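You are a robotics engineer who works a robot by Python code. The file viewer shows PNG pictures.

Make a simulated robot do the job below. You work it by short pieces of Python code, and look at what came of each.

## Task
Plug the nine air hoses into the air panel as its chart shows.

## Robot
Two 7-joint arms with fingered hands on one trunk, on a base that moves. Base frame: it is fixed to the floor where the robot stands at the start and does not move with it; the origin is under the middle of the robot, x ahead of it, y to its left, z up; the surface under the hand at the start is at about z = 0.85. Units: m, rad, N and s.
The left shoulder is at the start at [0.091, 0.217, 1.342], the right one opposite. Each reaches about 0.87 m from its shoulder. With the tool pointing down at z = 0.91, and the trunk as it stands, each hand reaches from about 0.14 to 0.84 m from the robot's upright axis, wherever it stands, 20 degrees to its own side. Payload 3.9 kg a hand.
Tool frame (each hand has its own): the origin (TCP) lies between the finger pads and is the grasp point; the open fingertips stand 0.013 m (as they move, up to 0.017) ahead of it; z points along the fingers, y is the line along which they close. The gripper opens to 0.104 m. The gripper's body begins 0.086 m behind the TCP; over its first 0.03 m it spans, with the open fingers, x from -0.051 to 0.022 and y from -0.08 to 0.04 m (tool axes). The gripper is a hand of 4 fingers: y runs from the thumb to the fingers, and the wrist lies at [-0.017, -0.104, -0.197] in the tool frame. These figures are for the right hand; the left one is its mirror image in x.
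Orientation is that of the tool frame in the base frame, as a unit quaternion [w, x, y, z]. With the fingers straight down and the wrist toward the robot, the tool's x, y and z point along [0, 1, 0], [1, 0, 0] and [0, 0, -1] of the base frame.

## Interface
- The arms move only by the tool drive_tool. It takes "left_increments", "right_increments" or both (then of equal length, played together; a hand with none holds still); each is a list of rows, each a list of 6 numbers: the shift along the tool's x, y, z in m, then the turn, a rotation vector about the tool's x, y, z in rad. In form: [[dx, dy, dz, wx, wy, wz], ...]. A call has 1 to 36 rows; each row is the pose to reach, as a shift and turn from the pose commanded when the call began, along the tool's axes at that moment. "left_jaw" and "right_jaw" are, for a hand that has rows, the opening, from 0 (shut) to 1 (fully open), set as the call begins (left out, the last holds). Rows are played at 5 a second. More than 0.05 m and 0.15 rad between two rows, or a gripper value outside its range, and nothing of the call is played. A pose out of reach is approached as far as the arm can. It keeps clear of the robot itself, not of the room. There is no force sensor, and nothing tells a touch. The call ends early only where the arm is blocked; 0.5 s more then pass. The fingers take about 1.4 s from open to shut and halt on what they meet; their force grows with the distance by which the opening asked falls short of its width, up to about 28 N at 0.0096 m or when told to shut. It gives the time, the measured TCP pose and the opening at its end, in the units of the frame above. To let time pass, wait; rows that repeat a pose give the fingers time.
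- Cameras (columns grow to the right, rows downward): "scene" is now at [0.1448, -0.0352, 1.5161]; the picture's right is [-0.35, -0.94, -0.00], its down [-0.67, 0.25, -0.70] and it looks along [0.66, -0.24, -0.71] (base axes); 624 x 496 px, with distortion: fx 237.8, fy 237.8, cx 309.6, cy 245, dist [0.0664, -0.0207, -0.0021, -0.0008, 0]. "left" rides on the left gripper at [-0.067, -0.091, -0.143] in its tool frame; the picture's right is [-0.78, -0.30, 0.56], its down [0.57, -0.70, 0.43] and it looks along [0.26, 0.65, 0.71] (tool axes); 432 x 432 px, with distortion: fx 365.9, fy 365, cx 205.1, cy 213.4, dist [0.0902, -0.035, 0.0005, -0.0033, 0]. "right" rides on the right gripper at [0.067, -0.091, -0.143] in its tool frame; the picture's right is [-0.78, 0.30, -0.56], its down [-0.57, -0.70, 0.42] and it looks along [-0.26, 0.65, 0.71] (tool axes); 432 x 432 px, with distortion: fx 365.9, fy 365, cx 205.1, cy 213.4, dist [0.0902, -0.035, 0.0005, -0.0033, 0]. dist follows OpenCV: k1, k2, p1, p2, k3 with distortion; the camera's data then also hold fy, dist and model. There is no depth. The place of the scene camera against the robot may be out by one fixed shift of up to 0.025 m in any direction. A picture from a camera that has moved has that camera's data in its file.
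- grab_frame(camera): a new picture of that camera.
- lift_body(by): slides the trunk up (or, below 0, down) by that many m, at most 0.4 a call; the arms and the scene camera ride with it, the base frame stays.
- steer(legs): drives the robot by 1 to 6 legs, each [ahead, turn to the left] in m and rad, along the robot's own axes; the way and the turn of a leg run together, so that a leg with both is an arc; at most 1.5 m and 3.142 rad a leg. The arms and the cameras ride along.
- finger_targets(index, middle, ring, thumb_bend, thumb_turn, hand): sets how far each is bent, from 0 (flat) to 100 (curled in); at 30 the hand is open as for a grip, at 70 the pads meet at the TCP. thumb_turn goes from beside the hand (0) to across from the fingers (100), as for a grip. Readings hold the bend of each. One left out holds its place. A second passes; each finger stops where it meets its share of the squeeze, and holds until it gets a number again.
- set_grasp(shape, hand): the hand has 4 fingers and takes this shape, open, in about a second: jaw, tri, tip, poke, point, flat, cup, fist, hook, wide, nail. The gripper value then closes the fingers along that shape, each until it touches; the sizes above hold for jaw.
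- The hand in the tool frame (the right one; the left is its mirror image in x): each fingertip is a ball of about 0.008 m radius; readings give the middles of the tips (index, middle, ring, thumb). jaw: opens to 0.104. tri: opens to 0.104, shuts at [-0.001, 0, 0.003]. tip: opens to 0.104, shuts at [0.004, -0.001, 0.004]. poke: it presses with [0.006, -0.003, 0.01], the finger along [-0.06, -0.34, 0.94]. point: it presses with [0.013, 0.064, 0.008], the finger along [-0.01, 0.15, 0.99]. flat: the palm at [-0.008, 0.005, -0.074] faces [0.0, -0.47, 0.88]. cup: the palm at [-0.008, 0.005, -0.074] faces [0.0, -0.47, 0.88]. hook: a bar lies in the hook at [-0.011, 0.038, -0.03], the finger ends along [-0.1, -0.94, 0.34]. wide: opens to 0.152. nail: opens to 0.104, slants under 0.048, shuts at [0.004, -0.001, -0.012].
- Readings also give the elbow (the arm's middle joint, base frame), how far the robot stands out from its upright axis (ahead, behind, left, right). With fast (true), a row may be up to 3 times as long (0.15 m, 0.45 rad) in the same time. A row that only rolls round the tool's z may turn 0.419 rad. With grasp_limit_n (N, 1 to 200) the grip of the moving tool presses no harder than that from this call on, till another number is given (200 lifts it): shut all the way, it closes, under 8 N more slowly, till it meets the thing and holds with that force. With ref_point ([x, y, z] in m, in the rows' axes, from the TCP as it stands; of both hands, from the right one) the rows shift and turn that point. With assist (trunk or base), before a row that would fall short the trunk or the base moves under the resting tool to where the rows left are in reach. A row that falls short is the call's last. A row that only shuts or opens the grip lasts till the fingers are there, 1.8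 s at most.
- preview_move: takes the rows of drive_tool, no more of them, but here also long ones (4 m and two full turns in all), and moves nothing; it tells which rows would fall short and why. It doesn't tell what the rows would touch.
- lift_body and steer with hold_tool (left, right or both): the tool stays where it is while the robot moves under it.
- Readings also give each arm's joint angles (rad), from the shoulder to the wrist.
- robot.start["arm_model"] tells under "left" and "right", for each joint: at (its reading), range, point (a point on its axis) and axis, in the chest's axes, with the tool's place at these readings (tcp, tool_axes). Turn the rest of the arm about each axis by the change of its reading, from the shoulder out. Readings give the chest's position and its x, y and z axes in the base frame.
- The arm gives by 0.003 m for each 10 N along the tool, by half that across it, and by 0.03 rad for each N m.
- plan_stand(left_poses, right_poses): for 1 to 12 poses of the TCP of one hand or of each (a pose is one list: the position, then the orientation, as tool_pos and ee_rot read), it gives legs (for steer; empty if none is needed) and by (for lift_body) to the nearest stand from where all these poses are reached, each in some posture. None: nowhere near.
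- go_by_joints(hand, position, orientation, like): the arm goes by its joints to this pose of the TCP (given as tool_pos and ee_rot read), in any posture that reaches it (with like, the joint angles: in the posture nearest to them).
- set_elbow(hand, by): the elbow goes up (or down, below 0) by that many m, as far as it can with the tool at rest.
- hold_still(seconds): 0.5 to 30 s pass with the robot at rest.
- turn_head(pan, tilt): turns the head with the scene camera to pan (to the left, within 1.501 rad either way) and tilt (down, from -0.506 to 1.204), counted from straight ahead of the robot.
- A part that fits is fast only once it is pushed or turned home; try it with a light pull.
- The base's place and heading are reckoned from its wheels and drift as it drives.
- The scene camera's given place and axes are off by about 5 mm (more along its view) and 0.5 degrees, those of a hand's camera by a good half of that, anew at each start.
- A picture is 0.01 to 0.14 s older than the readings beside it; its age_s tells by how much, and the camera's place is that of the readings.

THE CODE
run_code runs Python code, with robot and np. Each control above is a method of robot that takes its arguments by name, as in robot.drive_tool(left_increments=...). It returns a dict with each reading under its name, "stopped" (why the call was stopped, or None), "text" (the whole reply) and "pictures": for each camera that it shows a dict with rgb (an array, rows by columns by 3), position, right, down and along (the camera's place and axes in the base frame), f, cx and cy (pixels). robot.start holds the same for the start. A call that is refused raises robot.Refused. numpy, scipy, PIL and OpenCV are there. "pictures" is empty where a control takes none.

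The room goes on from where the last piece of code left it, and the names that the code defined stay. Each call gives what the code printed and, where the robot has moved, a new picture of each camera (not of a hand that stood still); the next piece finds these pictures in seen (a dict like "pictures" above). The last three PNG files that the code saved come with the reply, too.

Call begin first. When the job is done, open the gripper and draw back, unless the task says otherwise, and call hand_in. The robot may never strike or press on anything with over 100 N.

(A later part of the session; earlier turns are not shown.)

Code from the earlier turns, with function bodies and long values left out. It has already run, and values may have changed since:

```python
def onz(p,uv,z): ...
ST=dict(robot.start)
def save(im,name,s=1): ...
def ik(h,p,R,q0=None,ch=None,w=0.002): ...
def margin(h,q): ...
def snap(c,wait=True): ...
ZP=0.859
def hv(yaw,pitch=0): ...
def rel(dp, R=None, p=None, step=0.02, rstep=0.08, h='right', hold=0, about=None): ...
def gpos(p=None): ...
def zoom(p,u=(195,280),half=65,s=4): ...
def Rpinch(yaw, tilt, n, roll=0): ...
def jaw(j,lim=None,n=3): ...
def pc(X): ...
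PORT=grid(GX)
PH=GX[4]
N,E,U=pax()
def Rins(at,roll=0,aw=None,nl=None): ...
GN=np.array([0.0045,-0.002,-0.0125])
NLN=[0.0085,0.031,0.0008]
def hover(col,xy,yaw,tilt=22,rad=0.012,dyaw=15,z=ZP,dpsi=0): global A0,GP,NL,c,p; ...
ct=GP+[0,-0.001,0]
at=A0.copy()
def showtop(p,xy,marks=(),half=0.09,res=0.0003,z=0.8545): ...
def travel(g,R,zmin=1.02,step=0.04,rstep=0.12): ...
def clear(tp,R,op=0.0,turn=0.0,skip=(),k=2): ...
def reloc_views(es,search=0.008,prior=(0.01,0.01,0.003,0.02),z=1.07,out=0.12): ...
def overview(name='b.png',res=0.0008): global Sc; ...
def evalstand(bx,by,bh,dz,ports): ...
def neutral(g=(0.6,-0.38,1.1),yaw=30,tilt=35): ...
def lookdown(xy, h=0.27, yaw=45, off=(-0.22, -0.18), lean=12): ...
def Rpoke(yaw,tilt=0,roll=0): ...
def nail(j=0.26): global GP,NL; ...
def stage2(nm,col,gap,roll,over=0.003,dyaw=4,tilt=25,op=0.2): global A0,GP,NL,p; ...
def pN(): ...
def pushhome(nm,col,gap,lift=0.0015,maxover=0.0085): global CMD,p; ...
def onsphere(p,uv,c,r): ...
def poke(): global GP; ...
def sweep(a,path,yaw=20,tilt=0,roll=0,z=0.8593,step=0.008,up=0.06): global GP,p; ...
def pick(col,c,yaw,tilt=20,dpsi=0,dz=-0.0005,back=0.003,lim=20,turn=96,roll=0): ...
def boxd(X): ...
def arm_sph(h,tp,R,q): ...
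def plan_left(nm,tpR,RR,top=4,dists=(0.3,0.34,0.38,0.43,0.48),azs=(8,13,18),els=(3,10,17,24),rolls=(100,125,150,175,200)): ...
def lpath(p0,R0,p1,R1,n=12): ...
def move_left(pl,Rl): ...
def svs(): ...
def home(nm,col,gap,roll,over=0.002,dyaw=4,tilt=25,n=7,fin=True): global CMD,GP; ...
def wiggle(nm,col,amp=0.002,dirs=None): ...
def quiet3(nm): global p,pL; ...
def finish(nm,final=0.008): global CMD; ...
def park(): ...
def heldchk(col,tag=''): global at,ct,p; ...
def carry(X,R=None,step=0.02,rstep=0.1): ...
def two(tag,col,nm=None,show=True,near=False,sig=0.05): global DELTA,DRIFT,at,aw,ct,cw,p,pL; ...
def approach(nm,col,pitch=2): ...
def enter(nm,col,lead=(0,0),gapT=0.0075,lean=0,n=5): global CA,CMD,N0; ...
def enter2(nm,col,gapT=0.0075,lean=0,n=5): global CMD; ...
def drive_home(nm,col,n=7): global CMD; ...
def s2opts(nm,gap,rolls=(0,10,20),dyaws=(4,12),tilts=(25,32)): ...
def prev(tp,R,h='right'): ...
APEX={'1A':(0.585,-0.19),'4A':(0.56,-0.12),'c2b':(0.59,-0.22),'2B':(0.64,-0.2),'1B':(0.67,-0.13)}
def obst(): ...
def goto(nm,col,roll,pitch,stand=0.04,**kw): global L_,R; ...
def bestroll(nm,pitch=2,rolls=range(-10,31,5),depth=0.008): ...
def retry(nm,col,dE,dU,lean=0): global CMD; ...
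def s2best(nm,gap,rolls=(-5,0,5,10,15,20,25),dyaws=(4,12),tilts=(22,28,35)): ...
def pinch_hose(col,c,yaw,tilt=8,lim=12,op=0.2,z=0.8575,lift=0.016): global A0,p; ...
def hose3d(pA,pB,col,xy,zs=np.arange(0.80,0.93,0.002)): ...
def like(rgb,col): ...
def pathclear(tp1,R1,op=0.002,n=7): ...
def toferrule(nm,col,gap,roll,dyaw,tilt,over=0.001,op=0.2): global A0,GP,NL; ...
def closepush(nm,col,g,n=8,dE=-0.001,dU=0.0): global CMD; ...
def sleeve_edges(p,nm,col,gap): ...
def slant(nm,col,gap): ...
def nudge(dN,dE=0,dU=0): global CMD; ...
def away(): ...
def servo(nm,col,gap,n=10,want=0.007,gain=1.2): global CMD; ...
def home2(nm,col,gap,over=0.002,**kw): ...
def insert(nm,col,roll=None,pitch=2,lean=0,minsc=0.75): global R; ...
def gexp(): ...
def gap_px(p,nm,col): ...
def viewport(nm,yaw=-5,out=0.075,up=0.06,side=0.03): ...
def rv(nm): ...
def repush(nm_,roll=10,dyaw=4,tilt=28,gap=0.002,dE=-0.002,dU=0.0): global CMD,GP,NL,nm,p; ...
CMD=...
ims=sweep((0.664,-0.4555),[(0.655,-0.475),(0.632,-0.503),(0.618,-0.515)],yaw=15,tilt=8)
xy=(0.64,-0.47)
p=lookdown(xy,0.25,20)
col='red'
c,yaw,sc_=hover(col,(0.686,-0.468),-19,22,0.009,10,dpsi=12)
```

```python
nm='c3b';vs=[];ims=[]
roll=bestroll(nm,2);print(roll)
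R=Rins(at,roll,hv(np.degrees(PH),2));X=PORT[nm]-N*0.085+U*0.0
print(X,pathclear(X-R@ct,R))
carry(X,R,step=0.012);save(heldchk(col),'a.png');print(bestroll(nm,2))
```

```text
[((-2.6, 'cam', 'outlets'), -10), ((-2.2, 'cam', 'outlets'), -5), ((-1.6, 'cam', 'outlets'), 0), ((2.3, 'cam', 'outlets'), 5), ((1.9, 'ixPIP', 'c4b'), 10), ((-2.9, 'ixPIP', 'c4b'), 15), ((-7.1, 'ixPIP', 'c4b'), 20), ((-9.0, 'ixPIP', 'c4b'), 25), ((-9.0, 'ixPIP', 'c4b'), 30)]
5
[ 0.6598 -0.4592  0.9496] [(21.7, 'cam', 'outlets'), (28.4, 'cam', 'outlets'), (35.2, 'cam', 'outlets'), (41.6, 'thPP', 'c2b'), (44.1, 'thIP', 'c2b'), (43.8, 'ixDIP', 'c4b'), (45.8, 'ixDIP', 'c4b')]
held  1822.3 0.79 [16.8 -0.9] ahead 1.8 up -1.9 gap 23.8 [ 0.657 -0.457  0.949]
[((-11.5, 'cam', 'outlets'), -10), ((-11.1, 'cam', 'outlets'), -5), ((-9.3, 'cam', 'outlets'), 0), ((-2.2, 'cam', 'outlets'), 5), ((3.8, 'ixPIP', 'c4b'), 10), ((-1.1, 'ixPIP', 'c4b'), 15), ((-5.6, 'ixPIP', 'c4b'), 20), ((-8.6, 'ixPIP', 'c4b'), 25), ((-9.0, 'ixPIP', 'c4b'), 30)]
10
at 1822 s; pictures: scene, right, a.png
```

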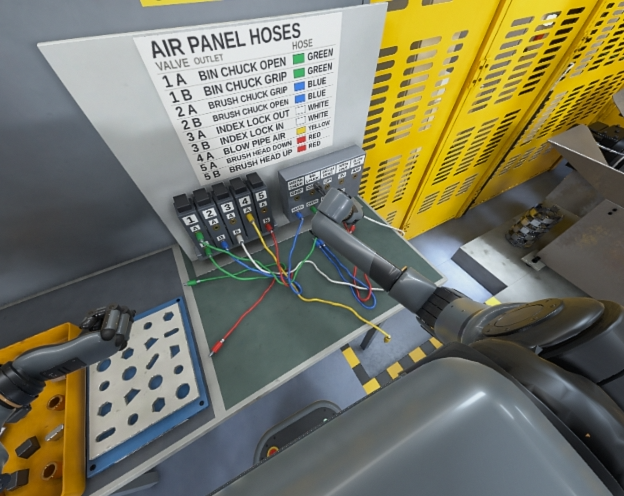

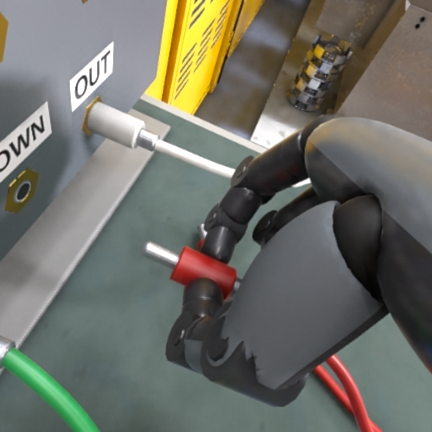

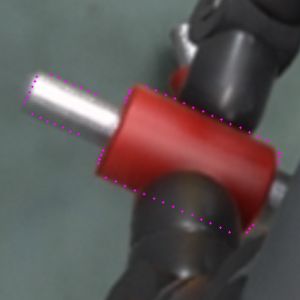

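```python
for pt in(2,4,6):
    print(pt);bestroll(nm,pt,(3,5,7,9))
roll=7
sc_=goto(nm,col,roll,4,stand=0.035);print(sc_)
```

```text
2
[((-5.2, 'cam', 'outlets'), 3), ((-2.2, 'cam', 'outlets'), 5), ((0.7, 'cam', 'outlets'), 7), ((3.4, 'cam', 'outlets'), 9)]
4
[((-1.9, 'cam', 'outlets'), 3), ((0.5, 'cam', 'outlets'), 5), ((2.9, 'cam', 'outlets'), 7), ((3.7, 'ixPIP', 'c4b'), 9)]
6
[((2.4, 'cam', 'outlets'), 3), ((4.3, 'cam', 'outlets'), 5), ((4.6, 'ixPIP', 'c4b'), 7), ((2.7, 'ixPIP', 'c4b'), 9)]
clear at 8mm [(2.9, 'cam', 'outlets'), (5.6, 'ixPIP', 'c4b'), (8.6, 'thIP', 'c2b')] margin 0.62
(0.3, 13, 17, 200) [0.022 0.023 0.038] 0.44 [ 0.85  0.04 -1.27  0.83 -0.32  0.31 -1.74]
(0.3, 18, 17, 200) [0.043 0.039 0.028] 0.41 [ 0.78  0.01 -1.21  0.88 -0.44  0.18 -1.7 ]
left direct [0.022 0.023 0.039]
mv err [ 0.0007  0.0008 -0.0033] 0.002 ["left joints allow a turn about the tool's z of: [0.524, -0.524]", 'trunk travel left (down, up): [-0.794, 0.146]']
standoff 1827.3 2 1 tip [-34.6  -0.8   2.7] dir [-2.   1.9] sc 1.26 [18.9  1.3] ahead 2.3 up 1.7 gap 23.8 drift [-1.2  2.7]
[0.328, 0.471, -0.311, 1.41, -0.077, -1.433, 1.983]
1.2585374116897583
at 1827 s; pictures: scene, right, left
```

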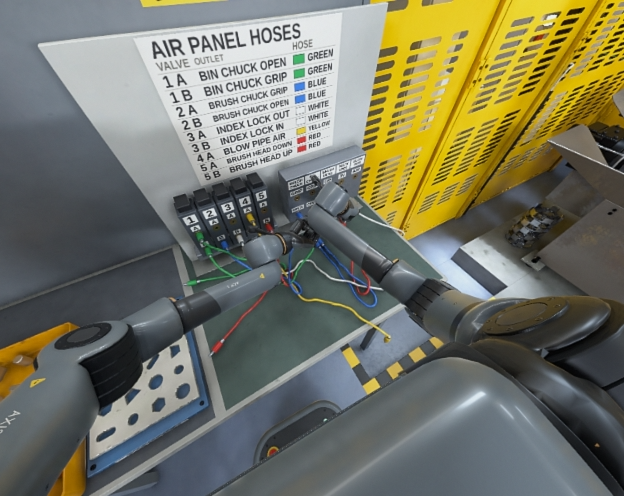

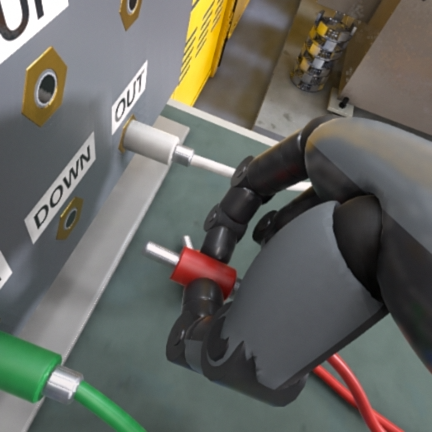

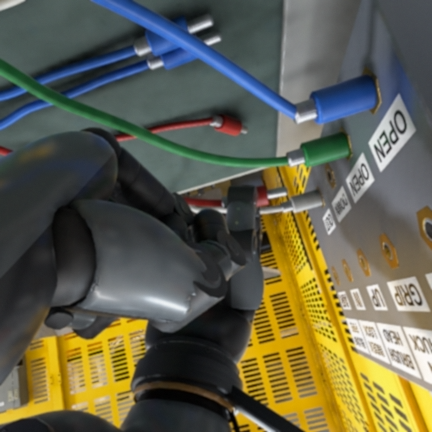

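```python
g=insert(nm,col,roll);print(g);save(np.vstack(vs[-4:]),'a.png')
```

```text
pitch 4 [(1.0, 'ixPIP', 'c4b'), (8.0, 'ixDIP', 'c4b')]
near 1828.8 0.6 -0.9 tip [-13.7   0.2  -1.5] dir [-0.1  1.8] sc 1.12 [21.   1.4] ahead 2.2 up 1.3 gap 23.8 drift [ 0.2 -1.5]
mouth 1830.3 1.6 -0.9 tip [-5.3  0.7  0. ] dir [-0.7  2.6] sc 1.14 [20.   1.9] ahead 1.8 up 1.2 gap 23.8 drift [0.4 0.3]
clear in [(2.4, 'ixPIP', 'c4b'), (7.9, 'ixDIP', 'c4b')]
  in: gap 13.8 depth 2.3 over 0.7 lat [ 0.9 -1.9] [(4.1, 'ixPIP', 'c4b')]
  in: gap 11.6 depth 5.3 over 1.7 lat [0.4 1.2] [(5.4, 'ixPIP', 'c4b')]
  in: gap 11.4 depth 7.7 over 2.6 lat [1.2 0.8] [(4.3, 'ixPIP', 'c4b')]
  in: gap 11.8 depth 9.1 over 3.6 lat [ 0.5 -0.5] [(2.8, 'ixPIP', 'c4b')]
  in: gap 10.8 depth 13.0 over 1.1 lat [-1.8 -0.4] [(3.2, 'ixPIP', 'c4b')]
10.8
at 1838 s; pictures: scene, right, a.png
```

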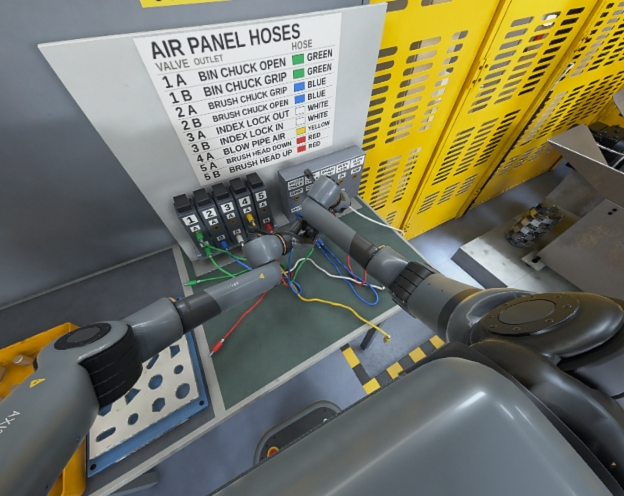

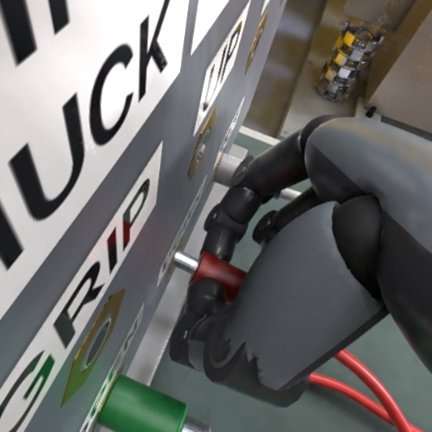

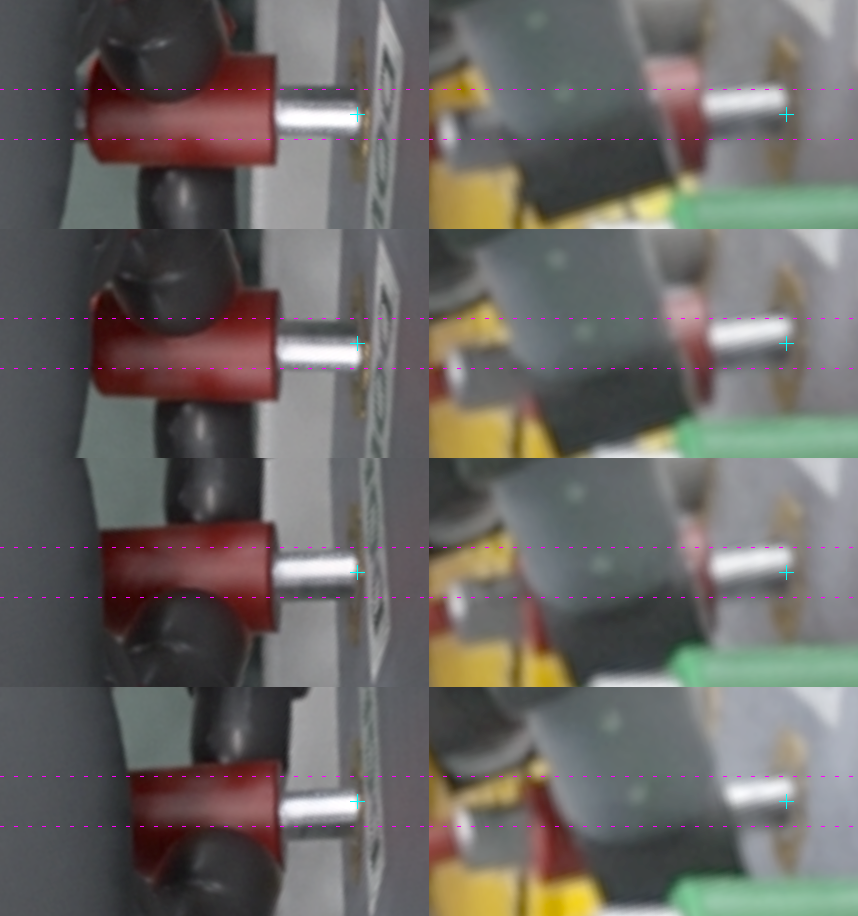

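```python
print(clear(p['tp']+DELTA,p['tR'],0,0.008,k=6));print(clear(p['tp']+DELTA+N*0.003,p['tR'],0,0.008,k=6))
print(slant(nm,col,0.0108),CMD-pN(),np.round((pc(gpos(p))-pc(PORT[nm]))*1e3,1),DELTA,p['tips'][[0,3]],ST['right_gripper_width'])
```

```text
[(3.2, 'ixPIP', 'c4b'), (4.9, 'cam', 'outlets'), (7.7, 'index', 'outlets'), (8.1, 'thumb', 'outlets'), (8.2, 'thIP', 'c2b'), (8.6, 'ixDIP', 'outlets')]
[(2.8, 'cam', 'outlets'), (3.2, 'ixPIP', 'c4b'), (4.7, 'index', 'outlets'), (5.1, 'thumb', 'outlets'), (5.6, 'ixDIP', 'outlets'), (6.2, 'thIP', 'outlets')]
(array([2.8145, 9.5959]), (0.019, 10.0, -1.6), [(0.132, 6.9, -3.2), (0.038, -0.9, 3.4)]) 0.0011362664516173272 [-16.2  -2.9  -2.8] [-0.0002 -0.0014  0.0007] [[ 0.0082  0.0079 -0.0127]
 [ 0.006  -0.0149 -0.0137]] 0.0086
at 1838 s; pictures: none, as the robot has not moved
```

```python
nudge(0.0,0.001,0.0025);nudge(0.0015,0,0.001);save(np.vstack(vs[-3:]),'a.png')
```

```text
gap 9.8 over 0.4 lean [5.9 0.3] pinch [-15.5  -2.1  -0.9] [ 0.0079 -0.0149]
gap 7.0 over -0.6 lean [ 6.6 -3.1] pinch [-12.9  -2.2   0.8] [ 0.0083 -0.0149]
at 1840 s; pictures: scene, a.png
```

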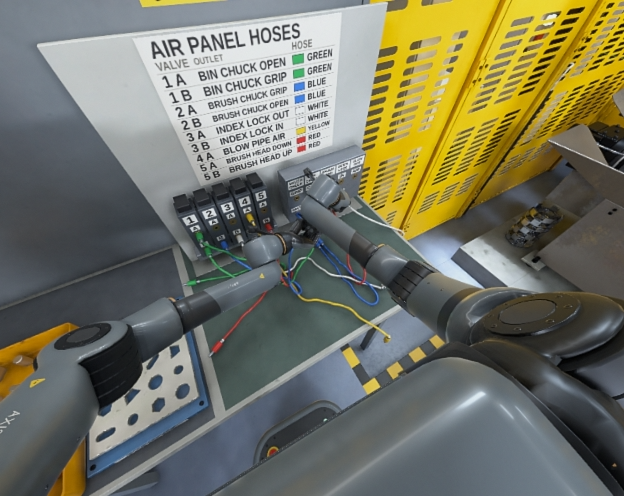

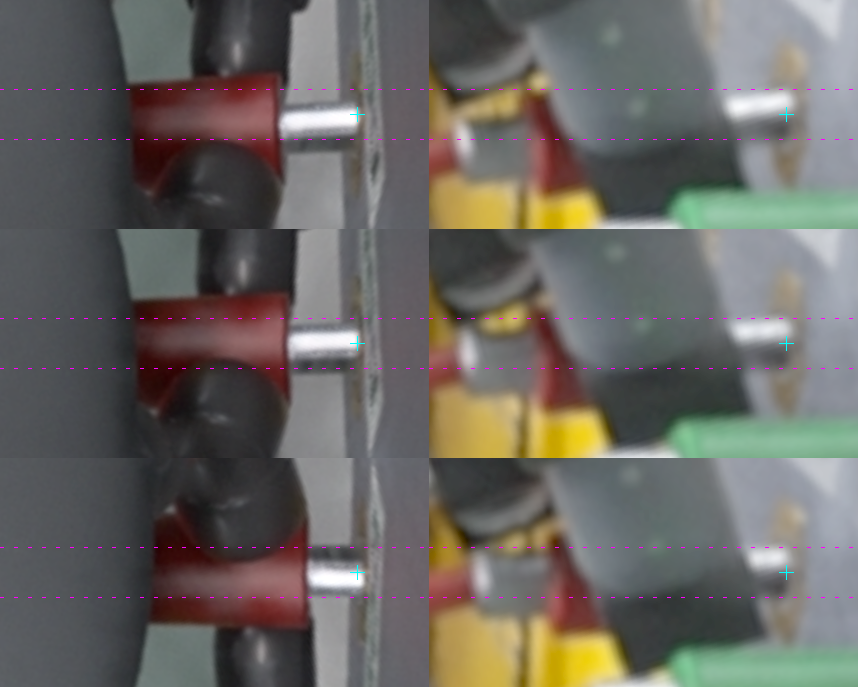

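```python
ok=home2(nm,col,0.007,over=0.0,rolls=(-5,0,3,5,7,10),tilts=(22,28,35));print(ok);save(np.vstack(vs[-4:]),'a.png')
```

```text
s2 5 4 35 (9.2, 'thIP', 'c2b') m 0.56 left 0.031
path (4.5, 'ixPIP', 'c4b')
open: gap 6.0 [1.6 5.8] pinch [-40.7  -0.5  -0.8] [(8.4, 'thIP', 'c2b'), (17.0, 'ixDIP', 'c4b')]
  gap 6.6 over 0.0 lean [-4.7  4.8] pinch [-38.7   1.3  -0.9]
  gap 5.4 over 3.1 lean [-3.3  2.2] pinch [-37.8   0.1   0.1]
  gap 3.6 over 3.4 lean [-0.4 -2. ] pinch [-37.2  -2.4   1.2]
  gap 2.4 over 5.8 lean [ 0.1 -2.7] pinch [-35.6  -3.5  -0.1]
  gap 3.0 over 4.6 lean [ 0.9 -1.4] pinch [-36.2  -3.3  -0.4]
  gap 2.2 over 6.2 lean [-0.3 -1.7] pinch [-34.4  -1.5  -2. ]
  gap 0.0 over 5.8 lean [-1.6  2.6] pinch [-32.3  -1.8  -2.9]
final pinch [-31.2  -0.9  -3.6] [ 0.0073  0.0089 -0.0114  0.0005 -0.0081 -0.0151] cam [-0.0347  0.3751  1.1037]
final pinch [-31.1  -1.3  -3.6] [ 0.0073  0.0089 -0.0114  0.0005 -0.0081 -0.0151] cam [-0.0345  0.3746  1.1036]
pull pinch [-33.   -3.9  -2.6] [ 0.0073  0.0089 -0.0114  0.0005 -0.0081 -0.0151] cam [-0.0375  0.372   1.1046]
free pinch [-78.9  -6.8  59.6] [ 0.0092  0.0192 -0.012  -0.0002 -0.0221 -0.0126] cam [-0.0858  0.3705  1.1664]
True
at 1866 s; pictures: scene, right, a.png
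```

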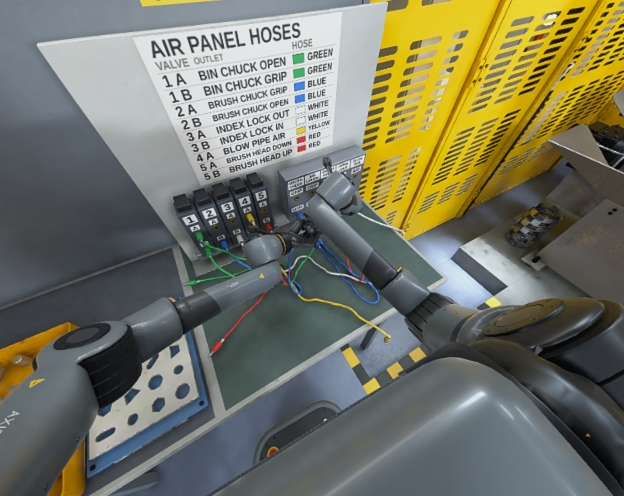

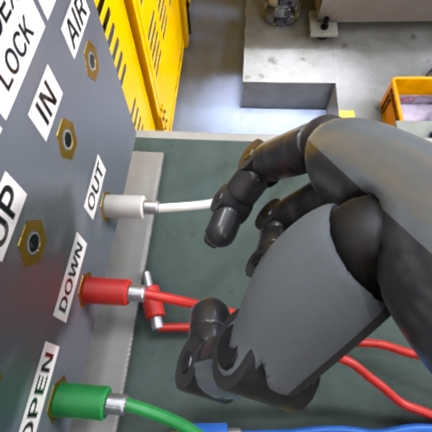

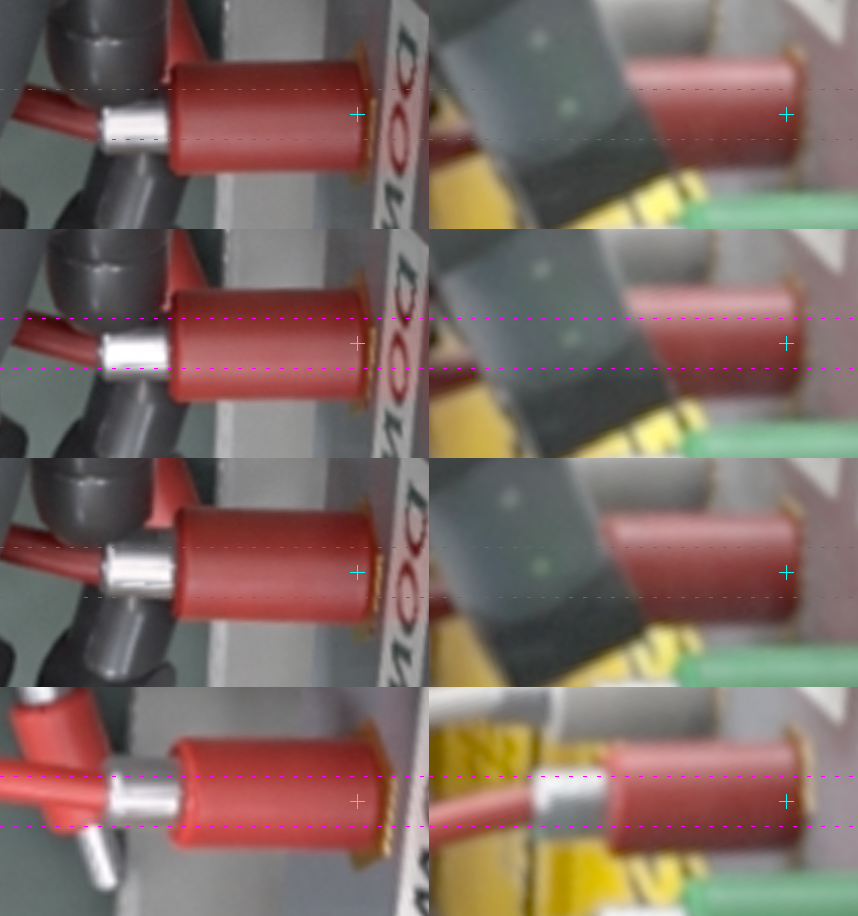

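```python
def after(apex=None):
    rel(-N*0.04+U*0.04);rel(-N*0.04-E*0.02+U*0.04,h='left',step=0.03);park()
    if apex: APEX[nm]=apex
    away()
after((0.56,-0.38))
```

```text
left direct [0.093 0.083 0.102]
[0.044, 1.822, -0.836, 2.407, 0.885, 0.527, -1.482]
ik [-0.1   0.5  -0.05  2.24  0.14 -1.28  1.37] 0.0
[-0.122, 0.686, -0.105, 2.251, 0.187, -1.229, 1.531] [0.1165, -0.3686, 1.1139]
at 1877 s; pictures: scene, right, left, b.png
```

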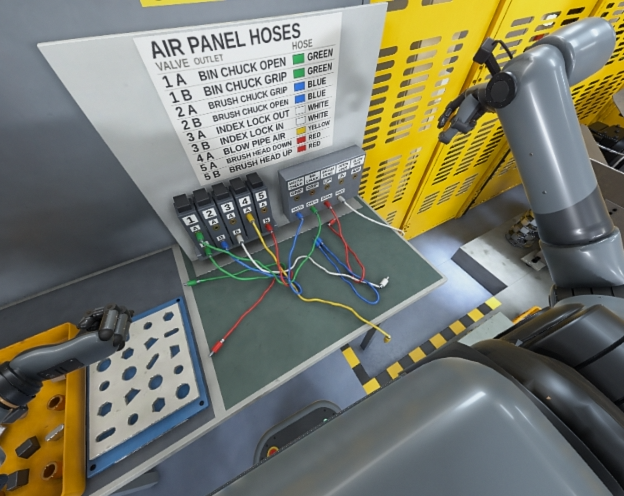

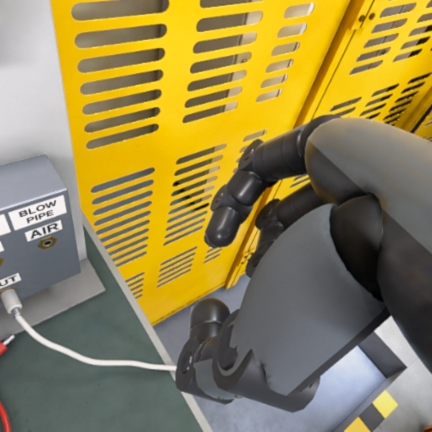

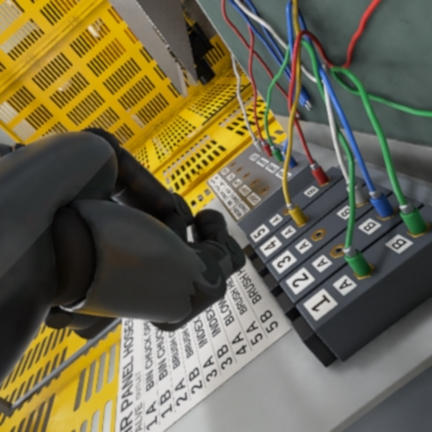

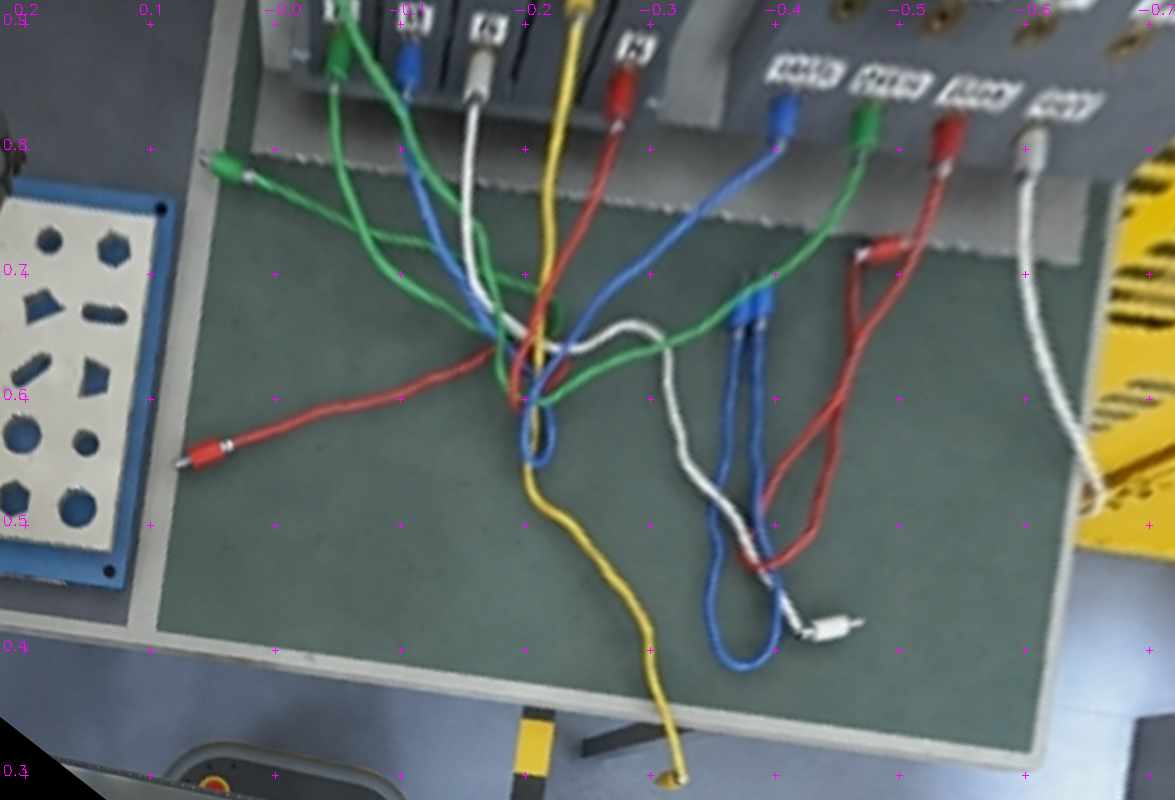

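```python
neutral((0.58,-0.4,1.08),30,25)
xy=(0.58,-0.44);pA=lookdown(xy,0.27,20,off=(-0.3,-0.1));a=showtop(pA,xy,half=0.16,res=0.0005)
rel([0,-0.06,0]);pB=snap('right');b=showtop(pB,xy,half=0.16,res=0.0005);print(pA['position'],pB['position'])
save(np.hstack([a,b]),'a.png')
```

```text
ik [-0.11  0.61 -0.06  2.22  0.17 -1.37  1.35] 0.0
[-0.103, 0.606, -0.07, 2.224, 0.155, -1.381, 1.346] [0.1264, -0.3518, 1.0994]
[ 0.5155 -0.372   1.1193] [ 0.5144 -0.4316  1.1209]
at 1883 s; pictures: scene, right, a.png
```

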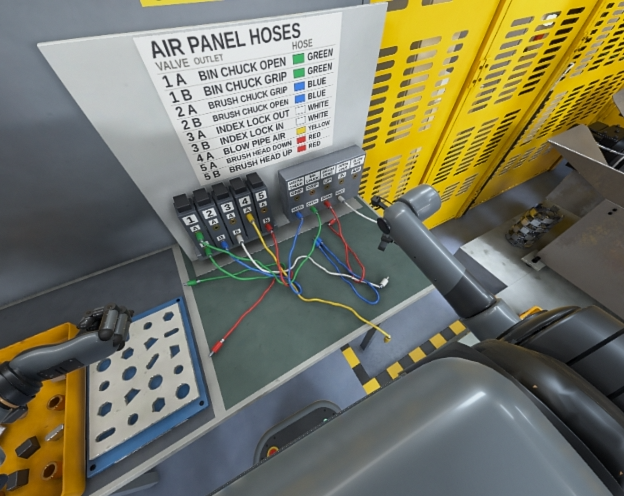

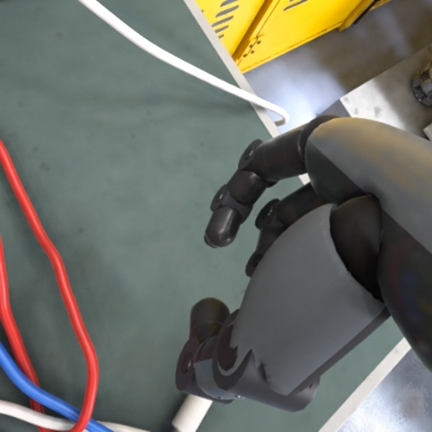

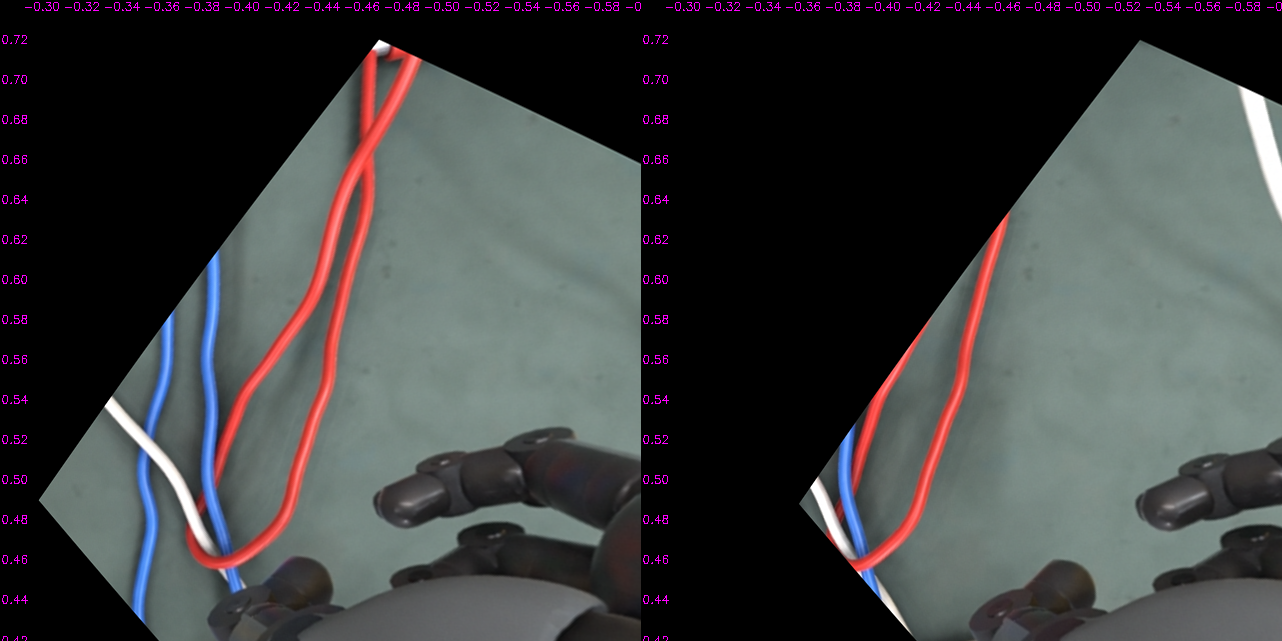

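```python
for xy in[(0.55,-0.444),(0.565,-0.445),(0.58,-0.448),(0.60,-0.452)]:
    print(hose3d(pA,pB,'red',xy,zs=np.arange(0.85,0.885,0.002)))
print(hose3d(pA,pB,'red',(0.545,-0.403),zs=np.arange(0.85,0.885,0.002)))
```

```text
(array([ 0.5505, -0.4396,  0.87  ]), np.float64(171.84223465793795), np.float64(0.00010173784774194643))
(array([ 0.5653, -0.4423,  0.866 ]), np.float64(171.5833646427851), np.float64(4.318735532029266e-05))
(array([ 0.5805, -0.4461,  0.864 ]), np.float64(166.33078037808048), np.float64(8.389171301914094e-05))
(array([ 0.6002, -0.4513,  0.862 ]), np.float64(165.41278816392725), np.float64(8.537638970720789e-05))
(array([ 0.5449, -0.403 ,  0.864 ]), np.float64(147.01141349173503), np.float64(0.0005298824197270406))
at 1883 s; pictures: none, as the robot has not moved
```

```python
save(pinch_hose('red',(0.565,-0.4423),-8,tilt=8,z=0.8655,lift=0.008,op=0.2),'a.png')
```

```text
clear [(84.4, 'cam', 'c2b'), (84.6, 'cam', 'c1b')]
[-0.0015 -0.0005 -0.0007]
0.0 [ 0.0068  0.0044 -0.0107  0.001  -0.0119 -0.0118] [0.161, 0.375, -0.321, 1.436, -0.204, -1.679, 2.112]
at 1893 s; pictures: scene, right, a.png
```

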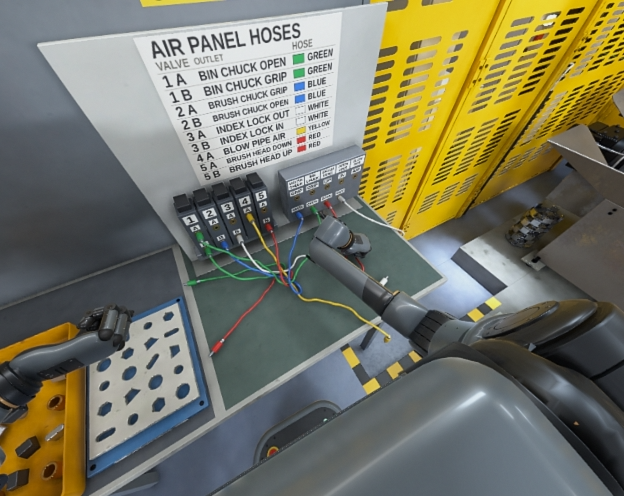

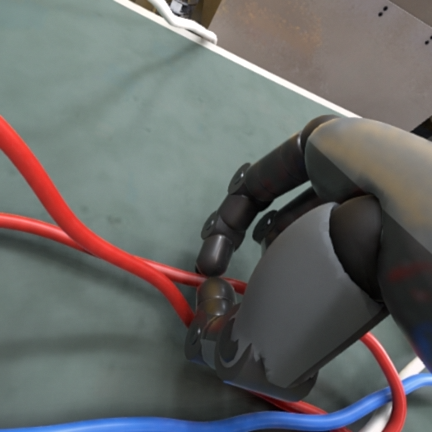

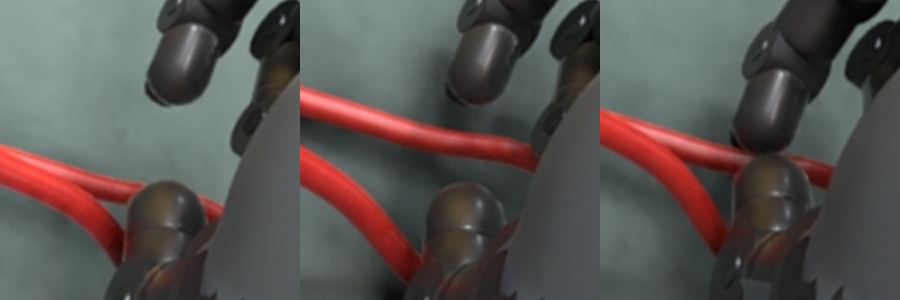

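```python
jaw(0.2,200)
save(pinch_hose('red',(0.567,-0.4432),-8,tilt=6,z=0.8585,lift=0.014,op=0.2),'a.png')
```

```text
clear [(72.7, 'cam', 'c2b'), (73.2, 'cam', 'c1b')]
[0.0018 0.0012 0.0018]
0.0002 [ 0.007   0.0019 -0.012   0.002  -0.013  -0.0129] [0.199, 0.379, -0.332, 1.395, -0.183, -1.709, 2.093]
at 1901 s; pictures: scene, a.png
```

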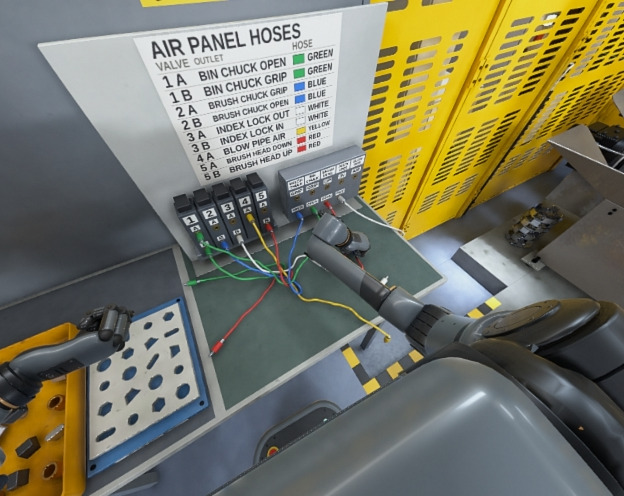

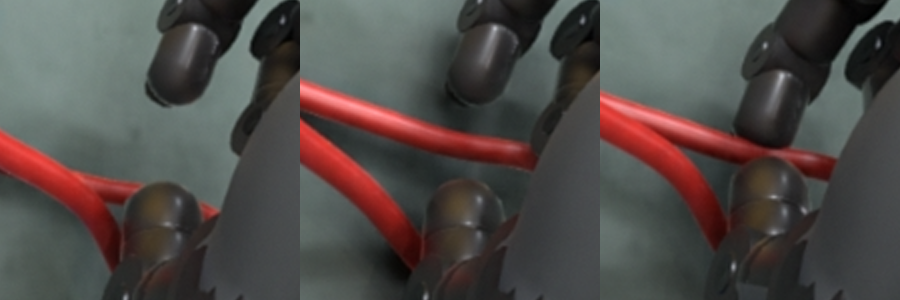

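```python
rel([-0.012,-0.03,0.004],step=0.008);p=snap('right');save(zoom(p,(205,275),110,2),'a.png');print(p['tips'][[0,3]].ravel())
```

```text
[ 0.007   0.0019 -0.012   0.002  -0.013  -0.0129]
at 1904 s; pictures: scene, right, a.png
```

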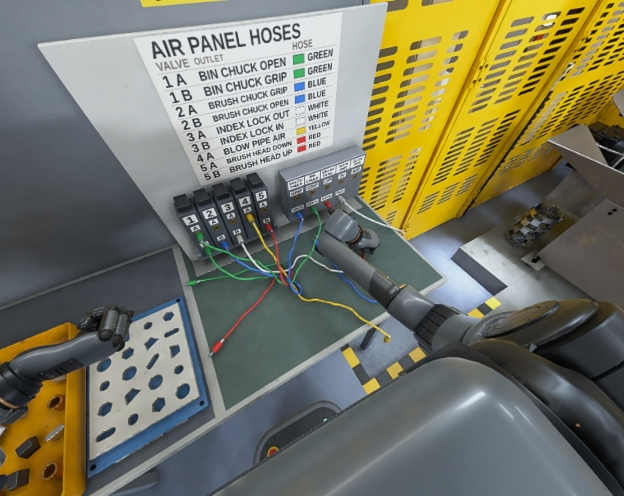

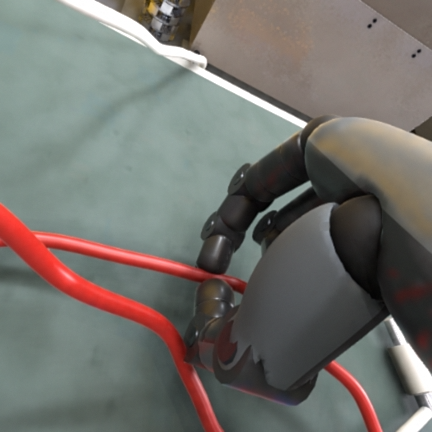

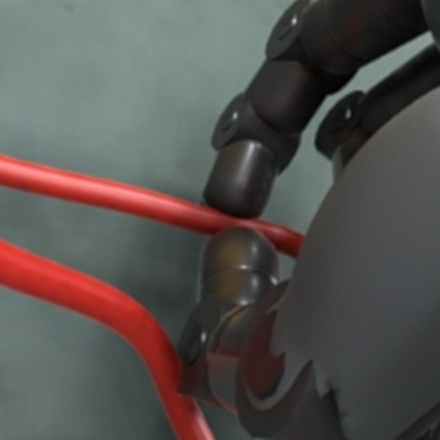

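```python
rel(np.array([0.525,-0.525,0.878])-gpos(),step=0.012);p=snap('right');i0=p['rgb']
rel(np.array([0.45,-0.515,0.876])-gpos(),step=0.012);p=snap('right');save(np.hstack([i0,p['rgb']]),'a.png');print(ST['right_joint angles'])
```

```text
[-0.134, 0.515, -0.161, 1.672, -0.147, -1.613, 1.986]
at 1909 s; pictures: scene, right, a.png
```

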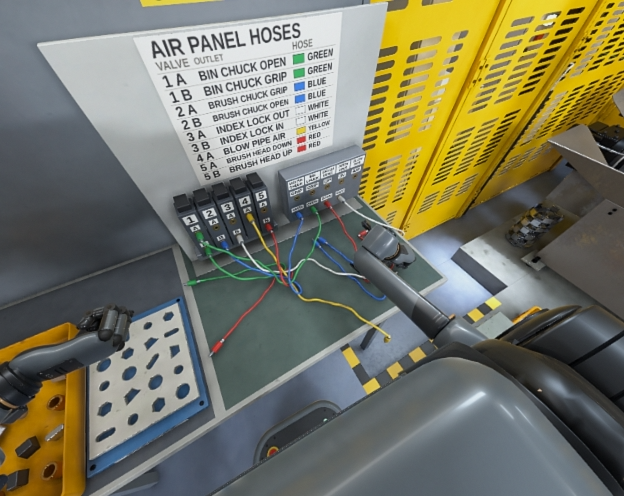

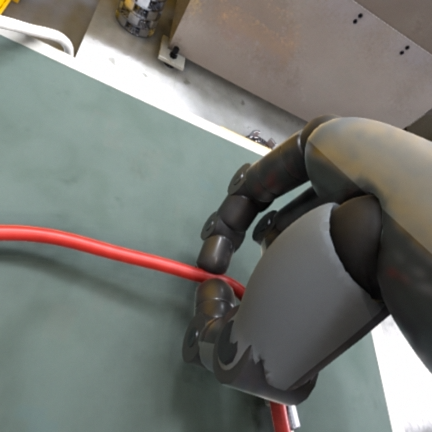

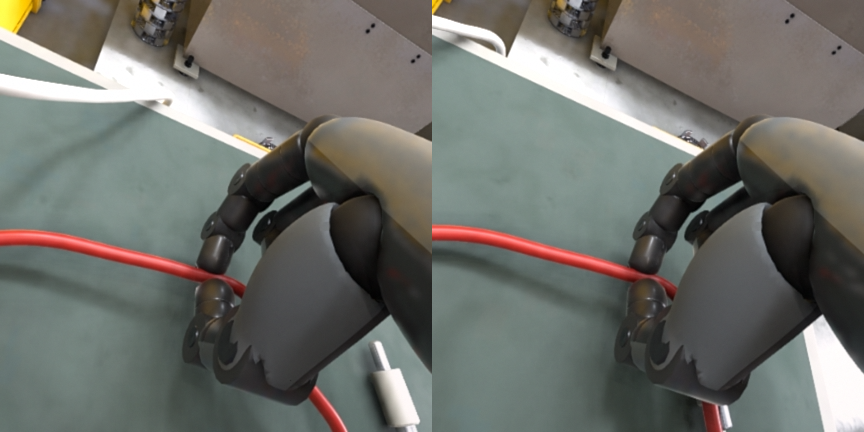

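```python
Sc=snap('scene');print(onz(Sc,np.array([362.,235.]),ZP))
rel([0,0,0.8605-gpos()[2]],step=0.008);jaw(0.26,200);rel([0,0,0.06],step=0.02)
xy=(0.57,-0.49);p=lookdown(xy,0.27,20);save(showtop(p,xy,half=0.16,res=0.0004),'a.png')
```

```text
[ 0.5978 -0.5276  0.859 ]
at 1917 s; pictures: scene, right, a.png
```

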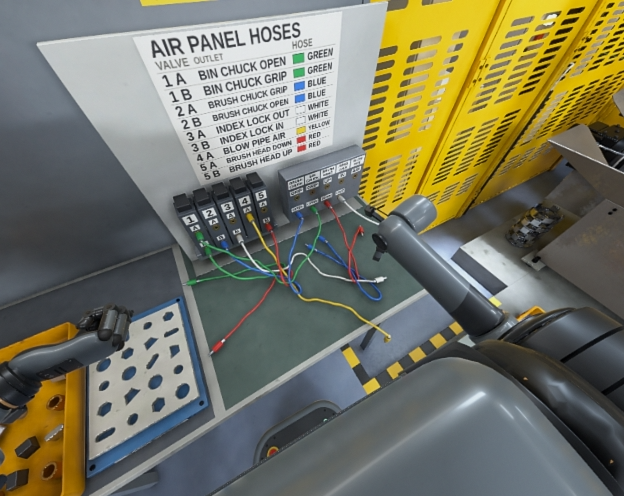

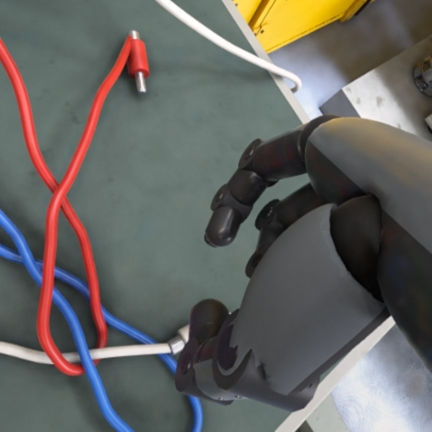

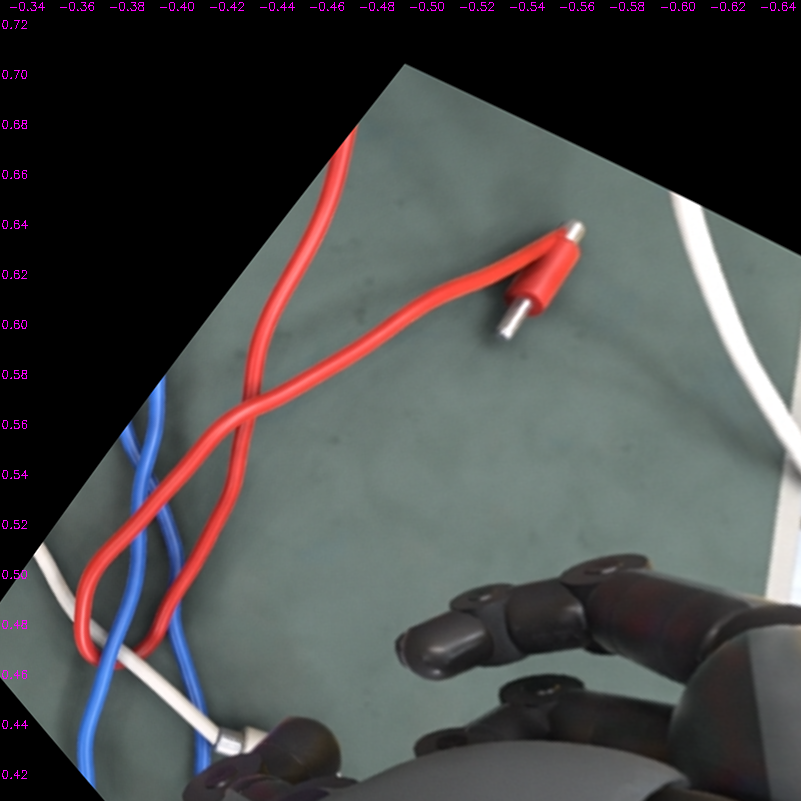

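```python
pA=p;rel([0.05,0.02,0]);pB=snap('right');print(pA['position'],pB['position'])
xy=(0.57,-0.49);save(np.hstack([showtop(pA,xy,half=0.12,res=0.0004),showtop(pB,xy,half=0.12,res=0.0004)]),'a.png')
for xy in[(0.617,-0.515),(0.607,-0.495),(0.59,-0.468),(0.58,-0.45)]:
    print(hose3d(pA,pB,'red',xy,zs=np.arange(0.85,0.90,0.002)))
```

```text
[ 0.4983 -0.3924  1.1222] [ 0.5479 -0.3716  1.1232]
(array([ 0.607 , -0.5203,  0.892 ]), np.float64(118.87308424407436), np.float64(0.0003078159632186251))
(array([ 0.6022, -0.4974,  0.88  ]), np.float64(-65.95856519251005), np.float64(0.00012458012548302802))
(array([ 0.5846, -0.471 ,  0.886 ]), np.float64(125.34952156759215), np.float64(0.00016669813898422428))
(array([ 0.5733, -0.4538,  0.888 ]), np.float64(-59.32157534723755), np.float64(0.00021072033207898095))
at 1919 s; pictures: scene, right, a.png
```

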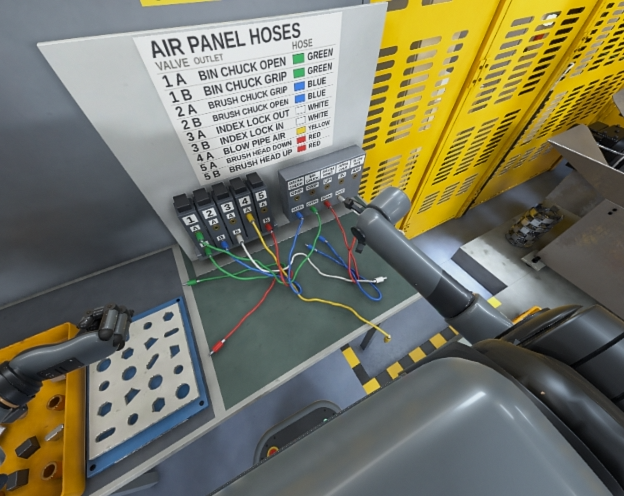

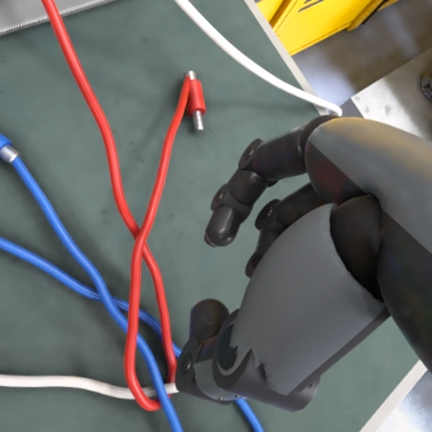

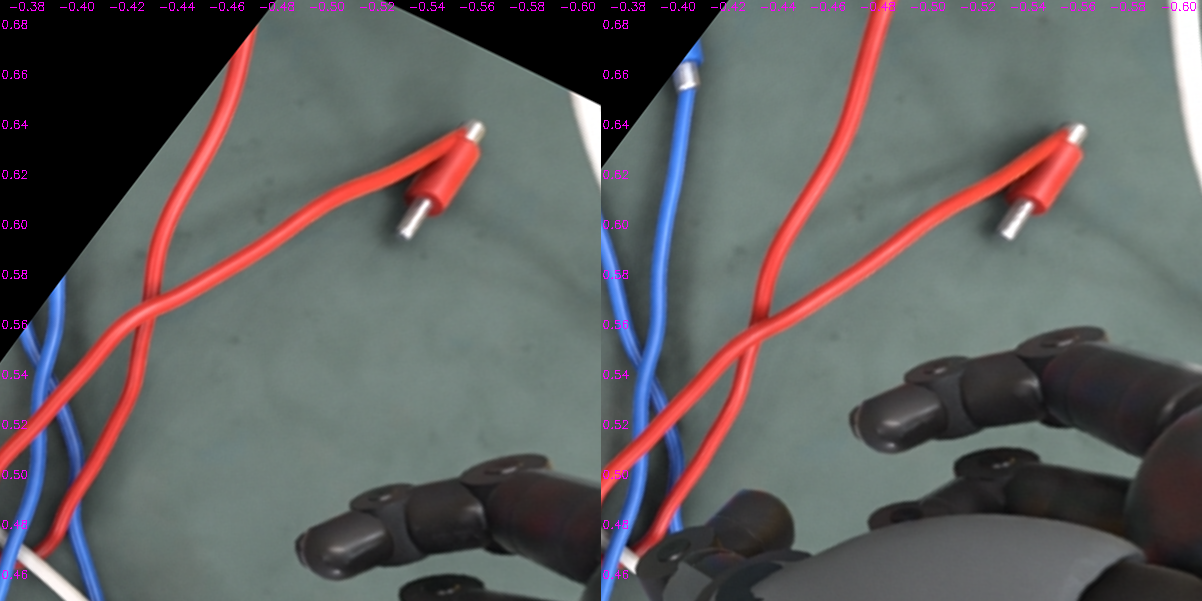

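```python
g=np.array([0.592,-0.481,0.885])
for yw in(-55,-45,-35):
  for tilt in(6,15):
    R,_=Rpinch(yw,tilt,NLN);q,e=ik('right',g-R@GN,R,q0=np.array(ST['right_joint angles']));print(yw,tilt,clear(g-R@GN,R,0.003,k=2),round(margin('right',q),2),round(e,4),q.round(2))
for yw in(80,95):
    g=np.array([0.49,-0.19,0.87]);R,_=Rpinch(yw,10,NLN);q,e=ik('right',g-R@GN,R,q0=np.array(ST['right_joint angles']));print(yw,round(margin('right',q),2),round(e,4),q.round(2))
```

```text
-55 6 [(17.4, 'wrist2', 'outlets'), (20.0, 'cam', 'outlets')] 0.37 0.0 [ 0.97 -0.04  1.32  0.53 -1.46 -1.57  2.41]
-55 15 [(37.3, 'cam', 'outlets'), (39.3, 'wrist2', 'outlets')] 0.27 0.0 [ 0.8  -0.13  0.96  0.74 -1.22 -1.55  2.47]
-45 6 [(21.8, 'cam', 'outlets'), (34.4, 'wrist2', 'outlets')] 0.29 0.0 [ 0.85 -0.11  1.05  0.7  -1.29 -1.55  2.22]
-45 15 [(42.0, 'cam', 'outlets'), (60.0, 'wrist2', 'outlets')] 0.32 0.0 [ 0.6  -0.08  0.55  0.9  -0.92 -1.6   2.34]
-35 6 [(26.9, 'cam', 'outlets'), (53.3, 'wrist2', 'outlets')] 0.33 0.0 [ 0.64 -0.07  0.59  0.86 -0.95 -1.61  2.1 ]
-35 15 [(49.5, 'cam', 'outlets'), (81.1, 'cam', 'c3b')] 0.37 0.0 [ 0.46 -0.03  0.33  1.04 -0.77 -1.59  2.23]
80 0.44 0.0 [-0.22  0.76 -0.82  2.07 -0.26 -1.    1.42]
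95 0.42 0.0 [-0.08  0.97 -0.94  2.09 -0.12 -0.82  1.36]
at 1919 s; pictures: none, as the robot has not moved
```

```python
R,_=Rpinch(-42,12,NLN);g=np.array([0.592,-0.481,0.885]);print(clear(g+[0,0,0.035]-R@GN,R,0.003))
travel(g+[0,0,0.04]+hv(-132)*0.03,R,zmin=0.99);jaw(0.2,200,n=1);pA=snap('right');print(ST['right_joint angles'])
rel(-hv(-132)*0.03);pB=snap('right');print(pA['position'],pB['position'])
for xy in[(0.598,-0.49),(0.592,-0.481),(0.604,-0.502)]:
    print(hose3d(pA,pB,'red',xy,zs=np.arange(0.86,0.90,0.001)))
save(np.hstack([pA['rgb'],pB['rgb']]),'a.png')
```

```text
[(36.8, 'cam', 'outlets'), (58.9, 'wrist2', 'outlets')]
[0.431, 0.182, 0.096, 1.145, -0.442, -1.852, 2.307]
[ 0.6604 -0.4864  1.0641] [ 0.6817 -0.4637  1.0651]
(array([ 0.5976, -0.4902,  0.882 ]), np.float64(125.18987600846778), np.float64(9.250216309318272e-07))
(array([ 0.5946, -0.4856,  0.883 ]), np.float64(127.4847834516511), np.float64(3.5643085001399613e-05))
(array([ 0.604 , -0.5019,  0.878 ]), np.float64(-57.31698004774311), np.float64(4.550017335869831e-05))
at 1927 s; pictures: scene, right, a.png
```

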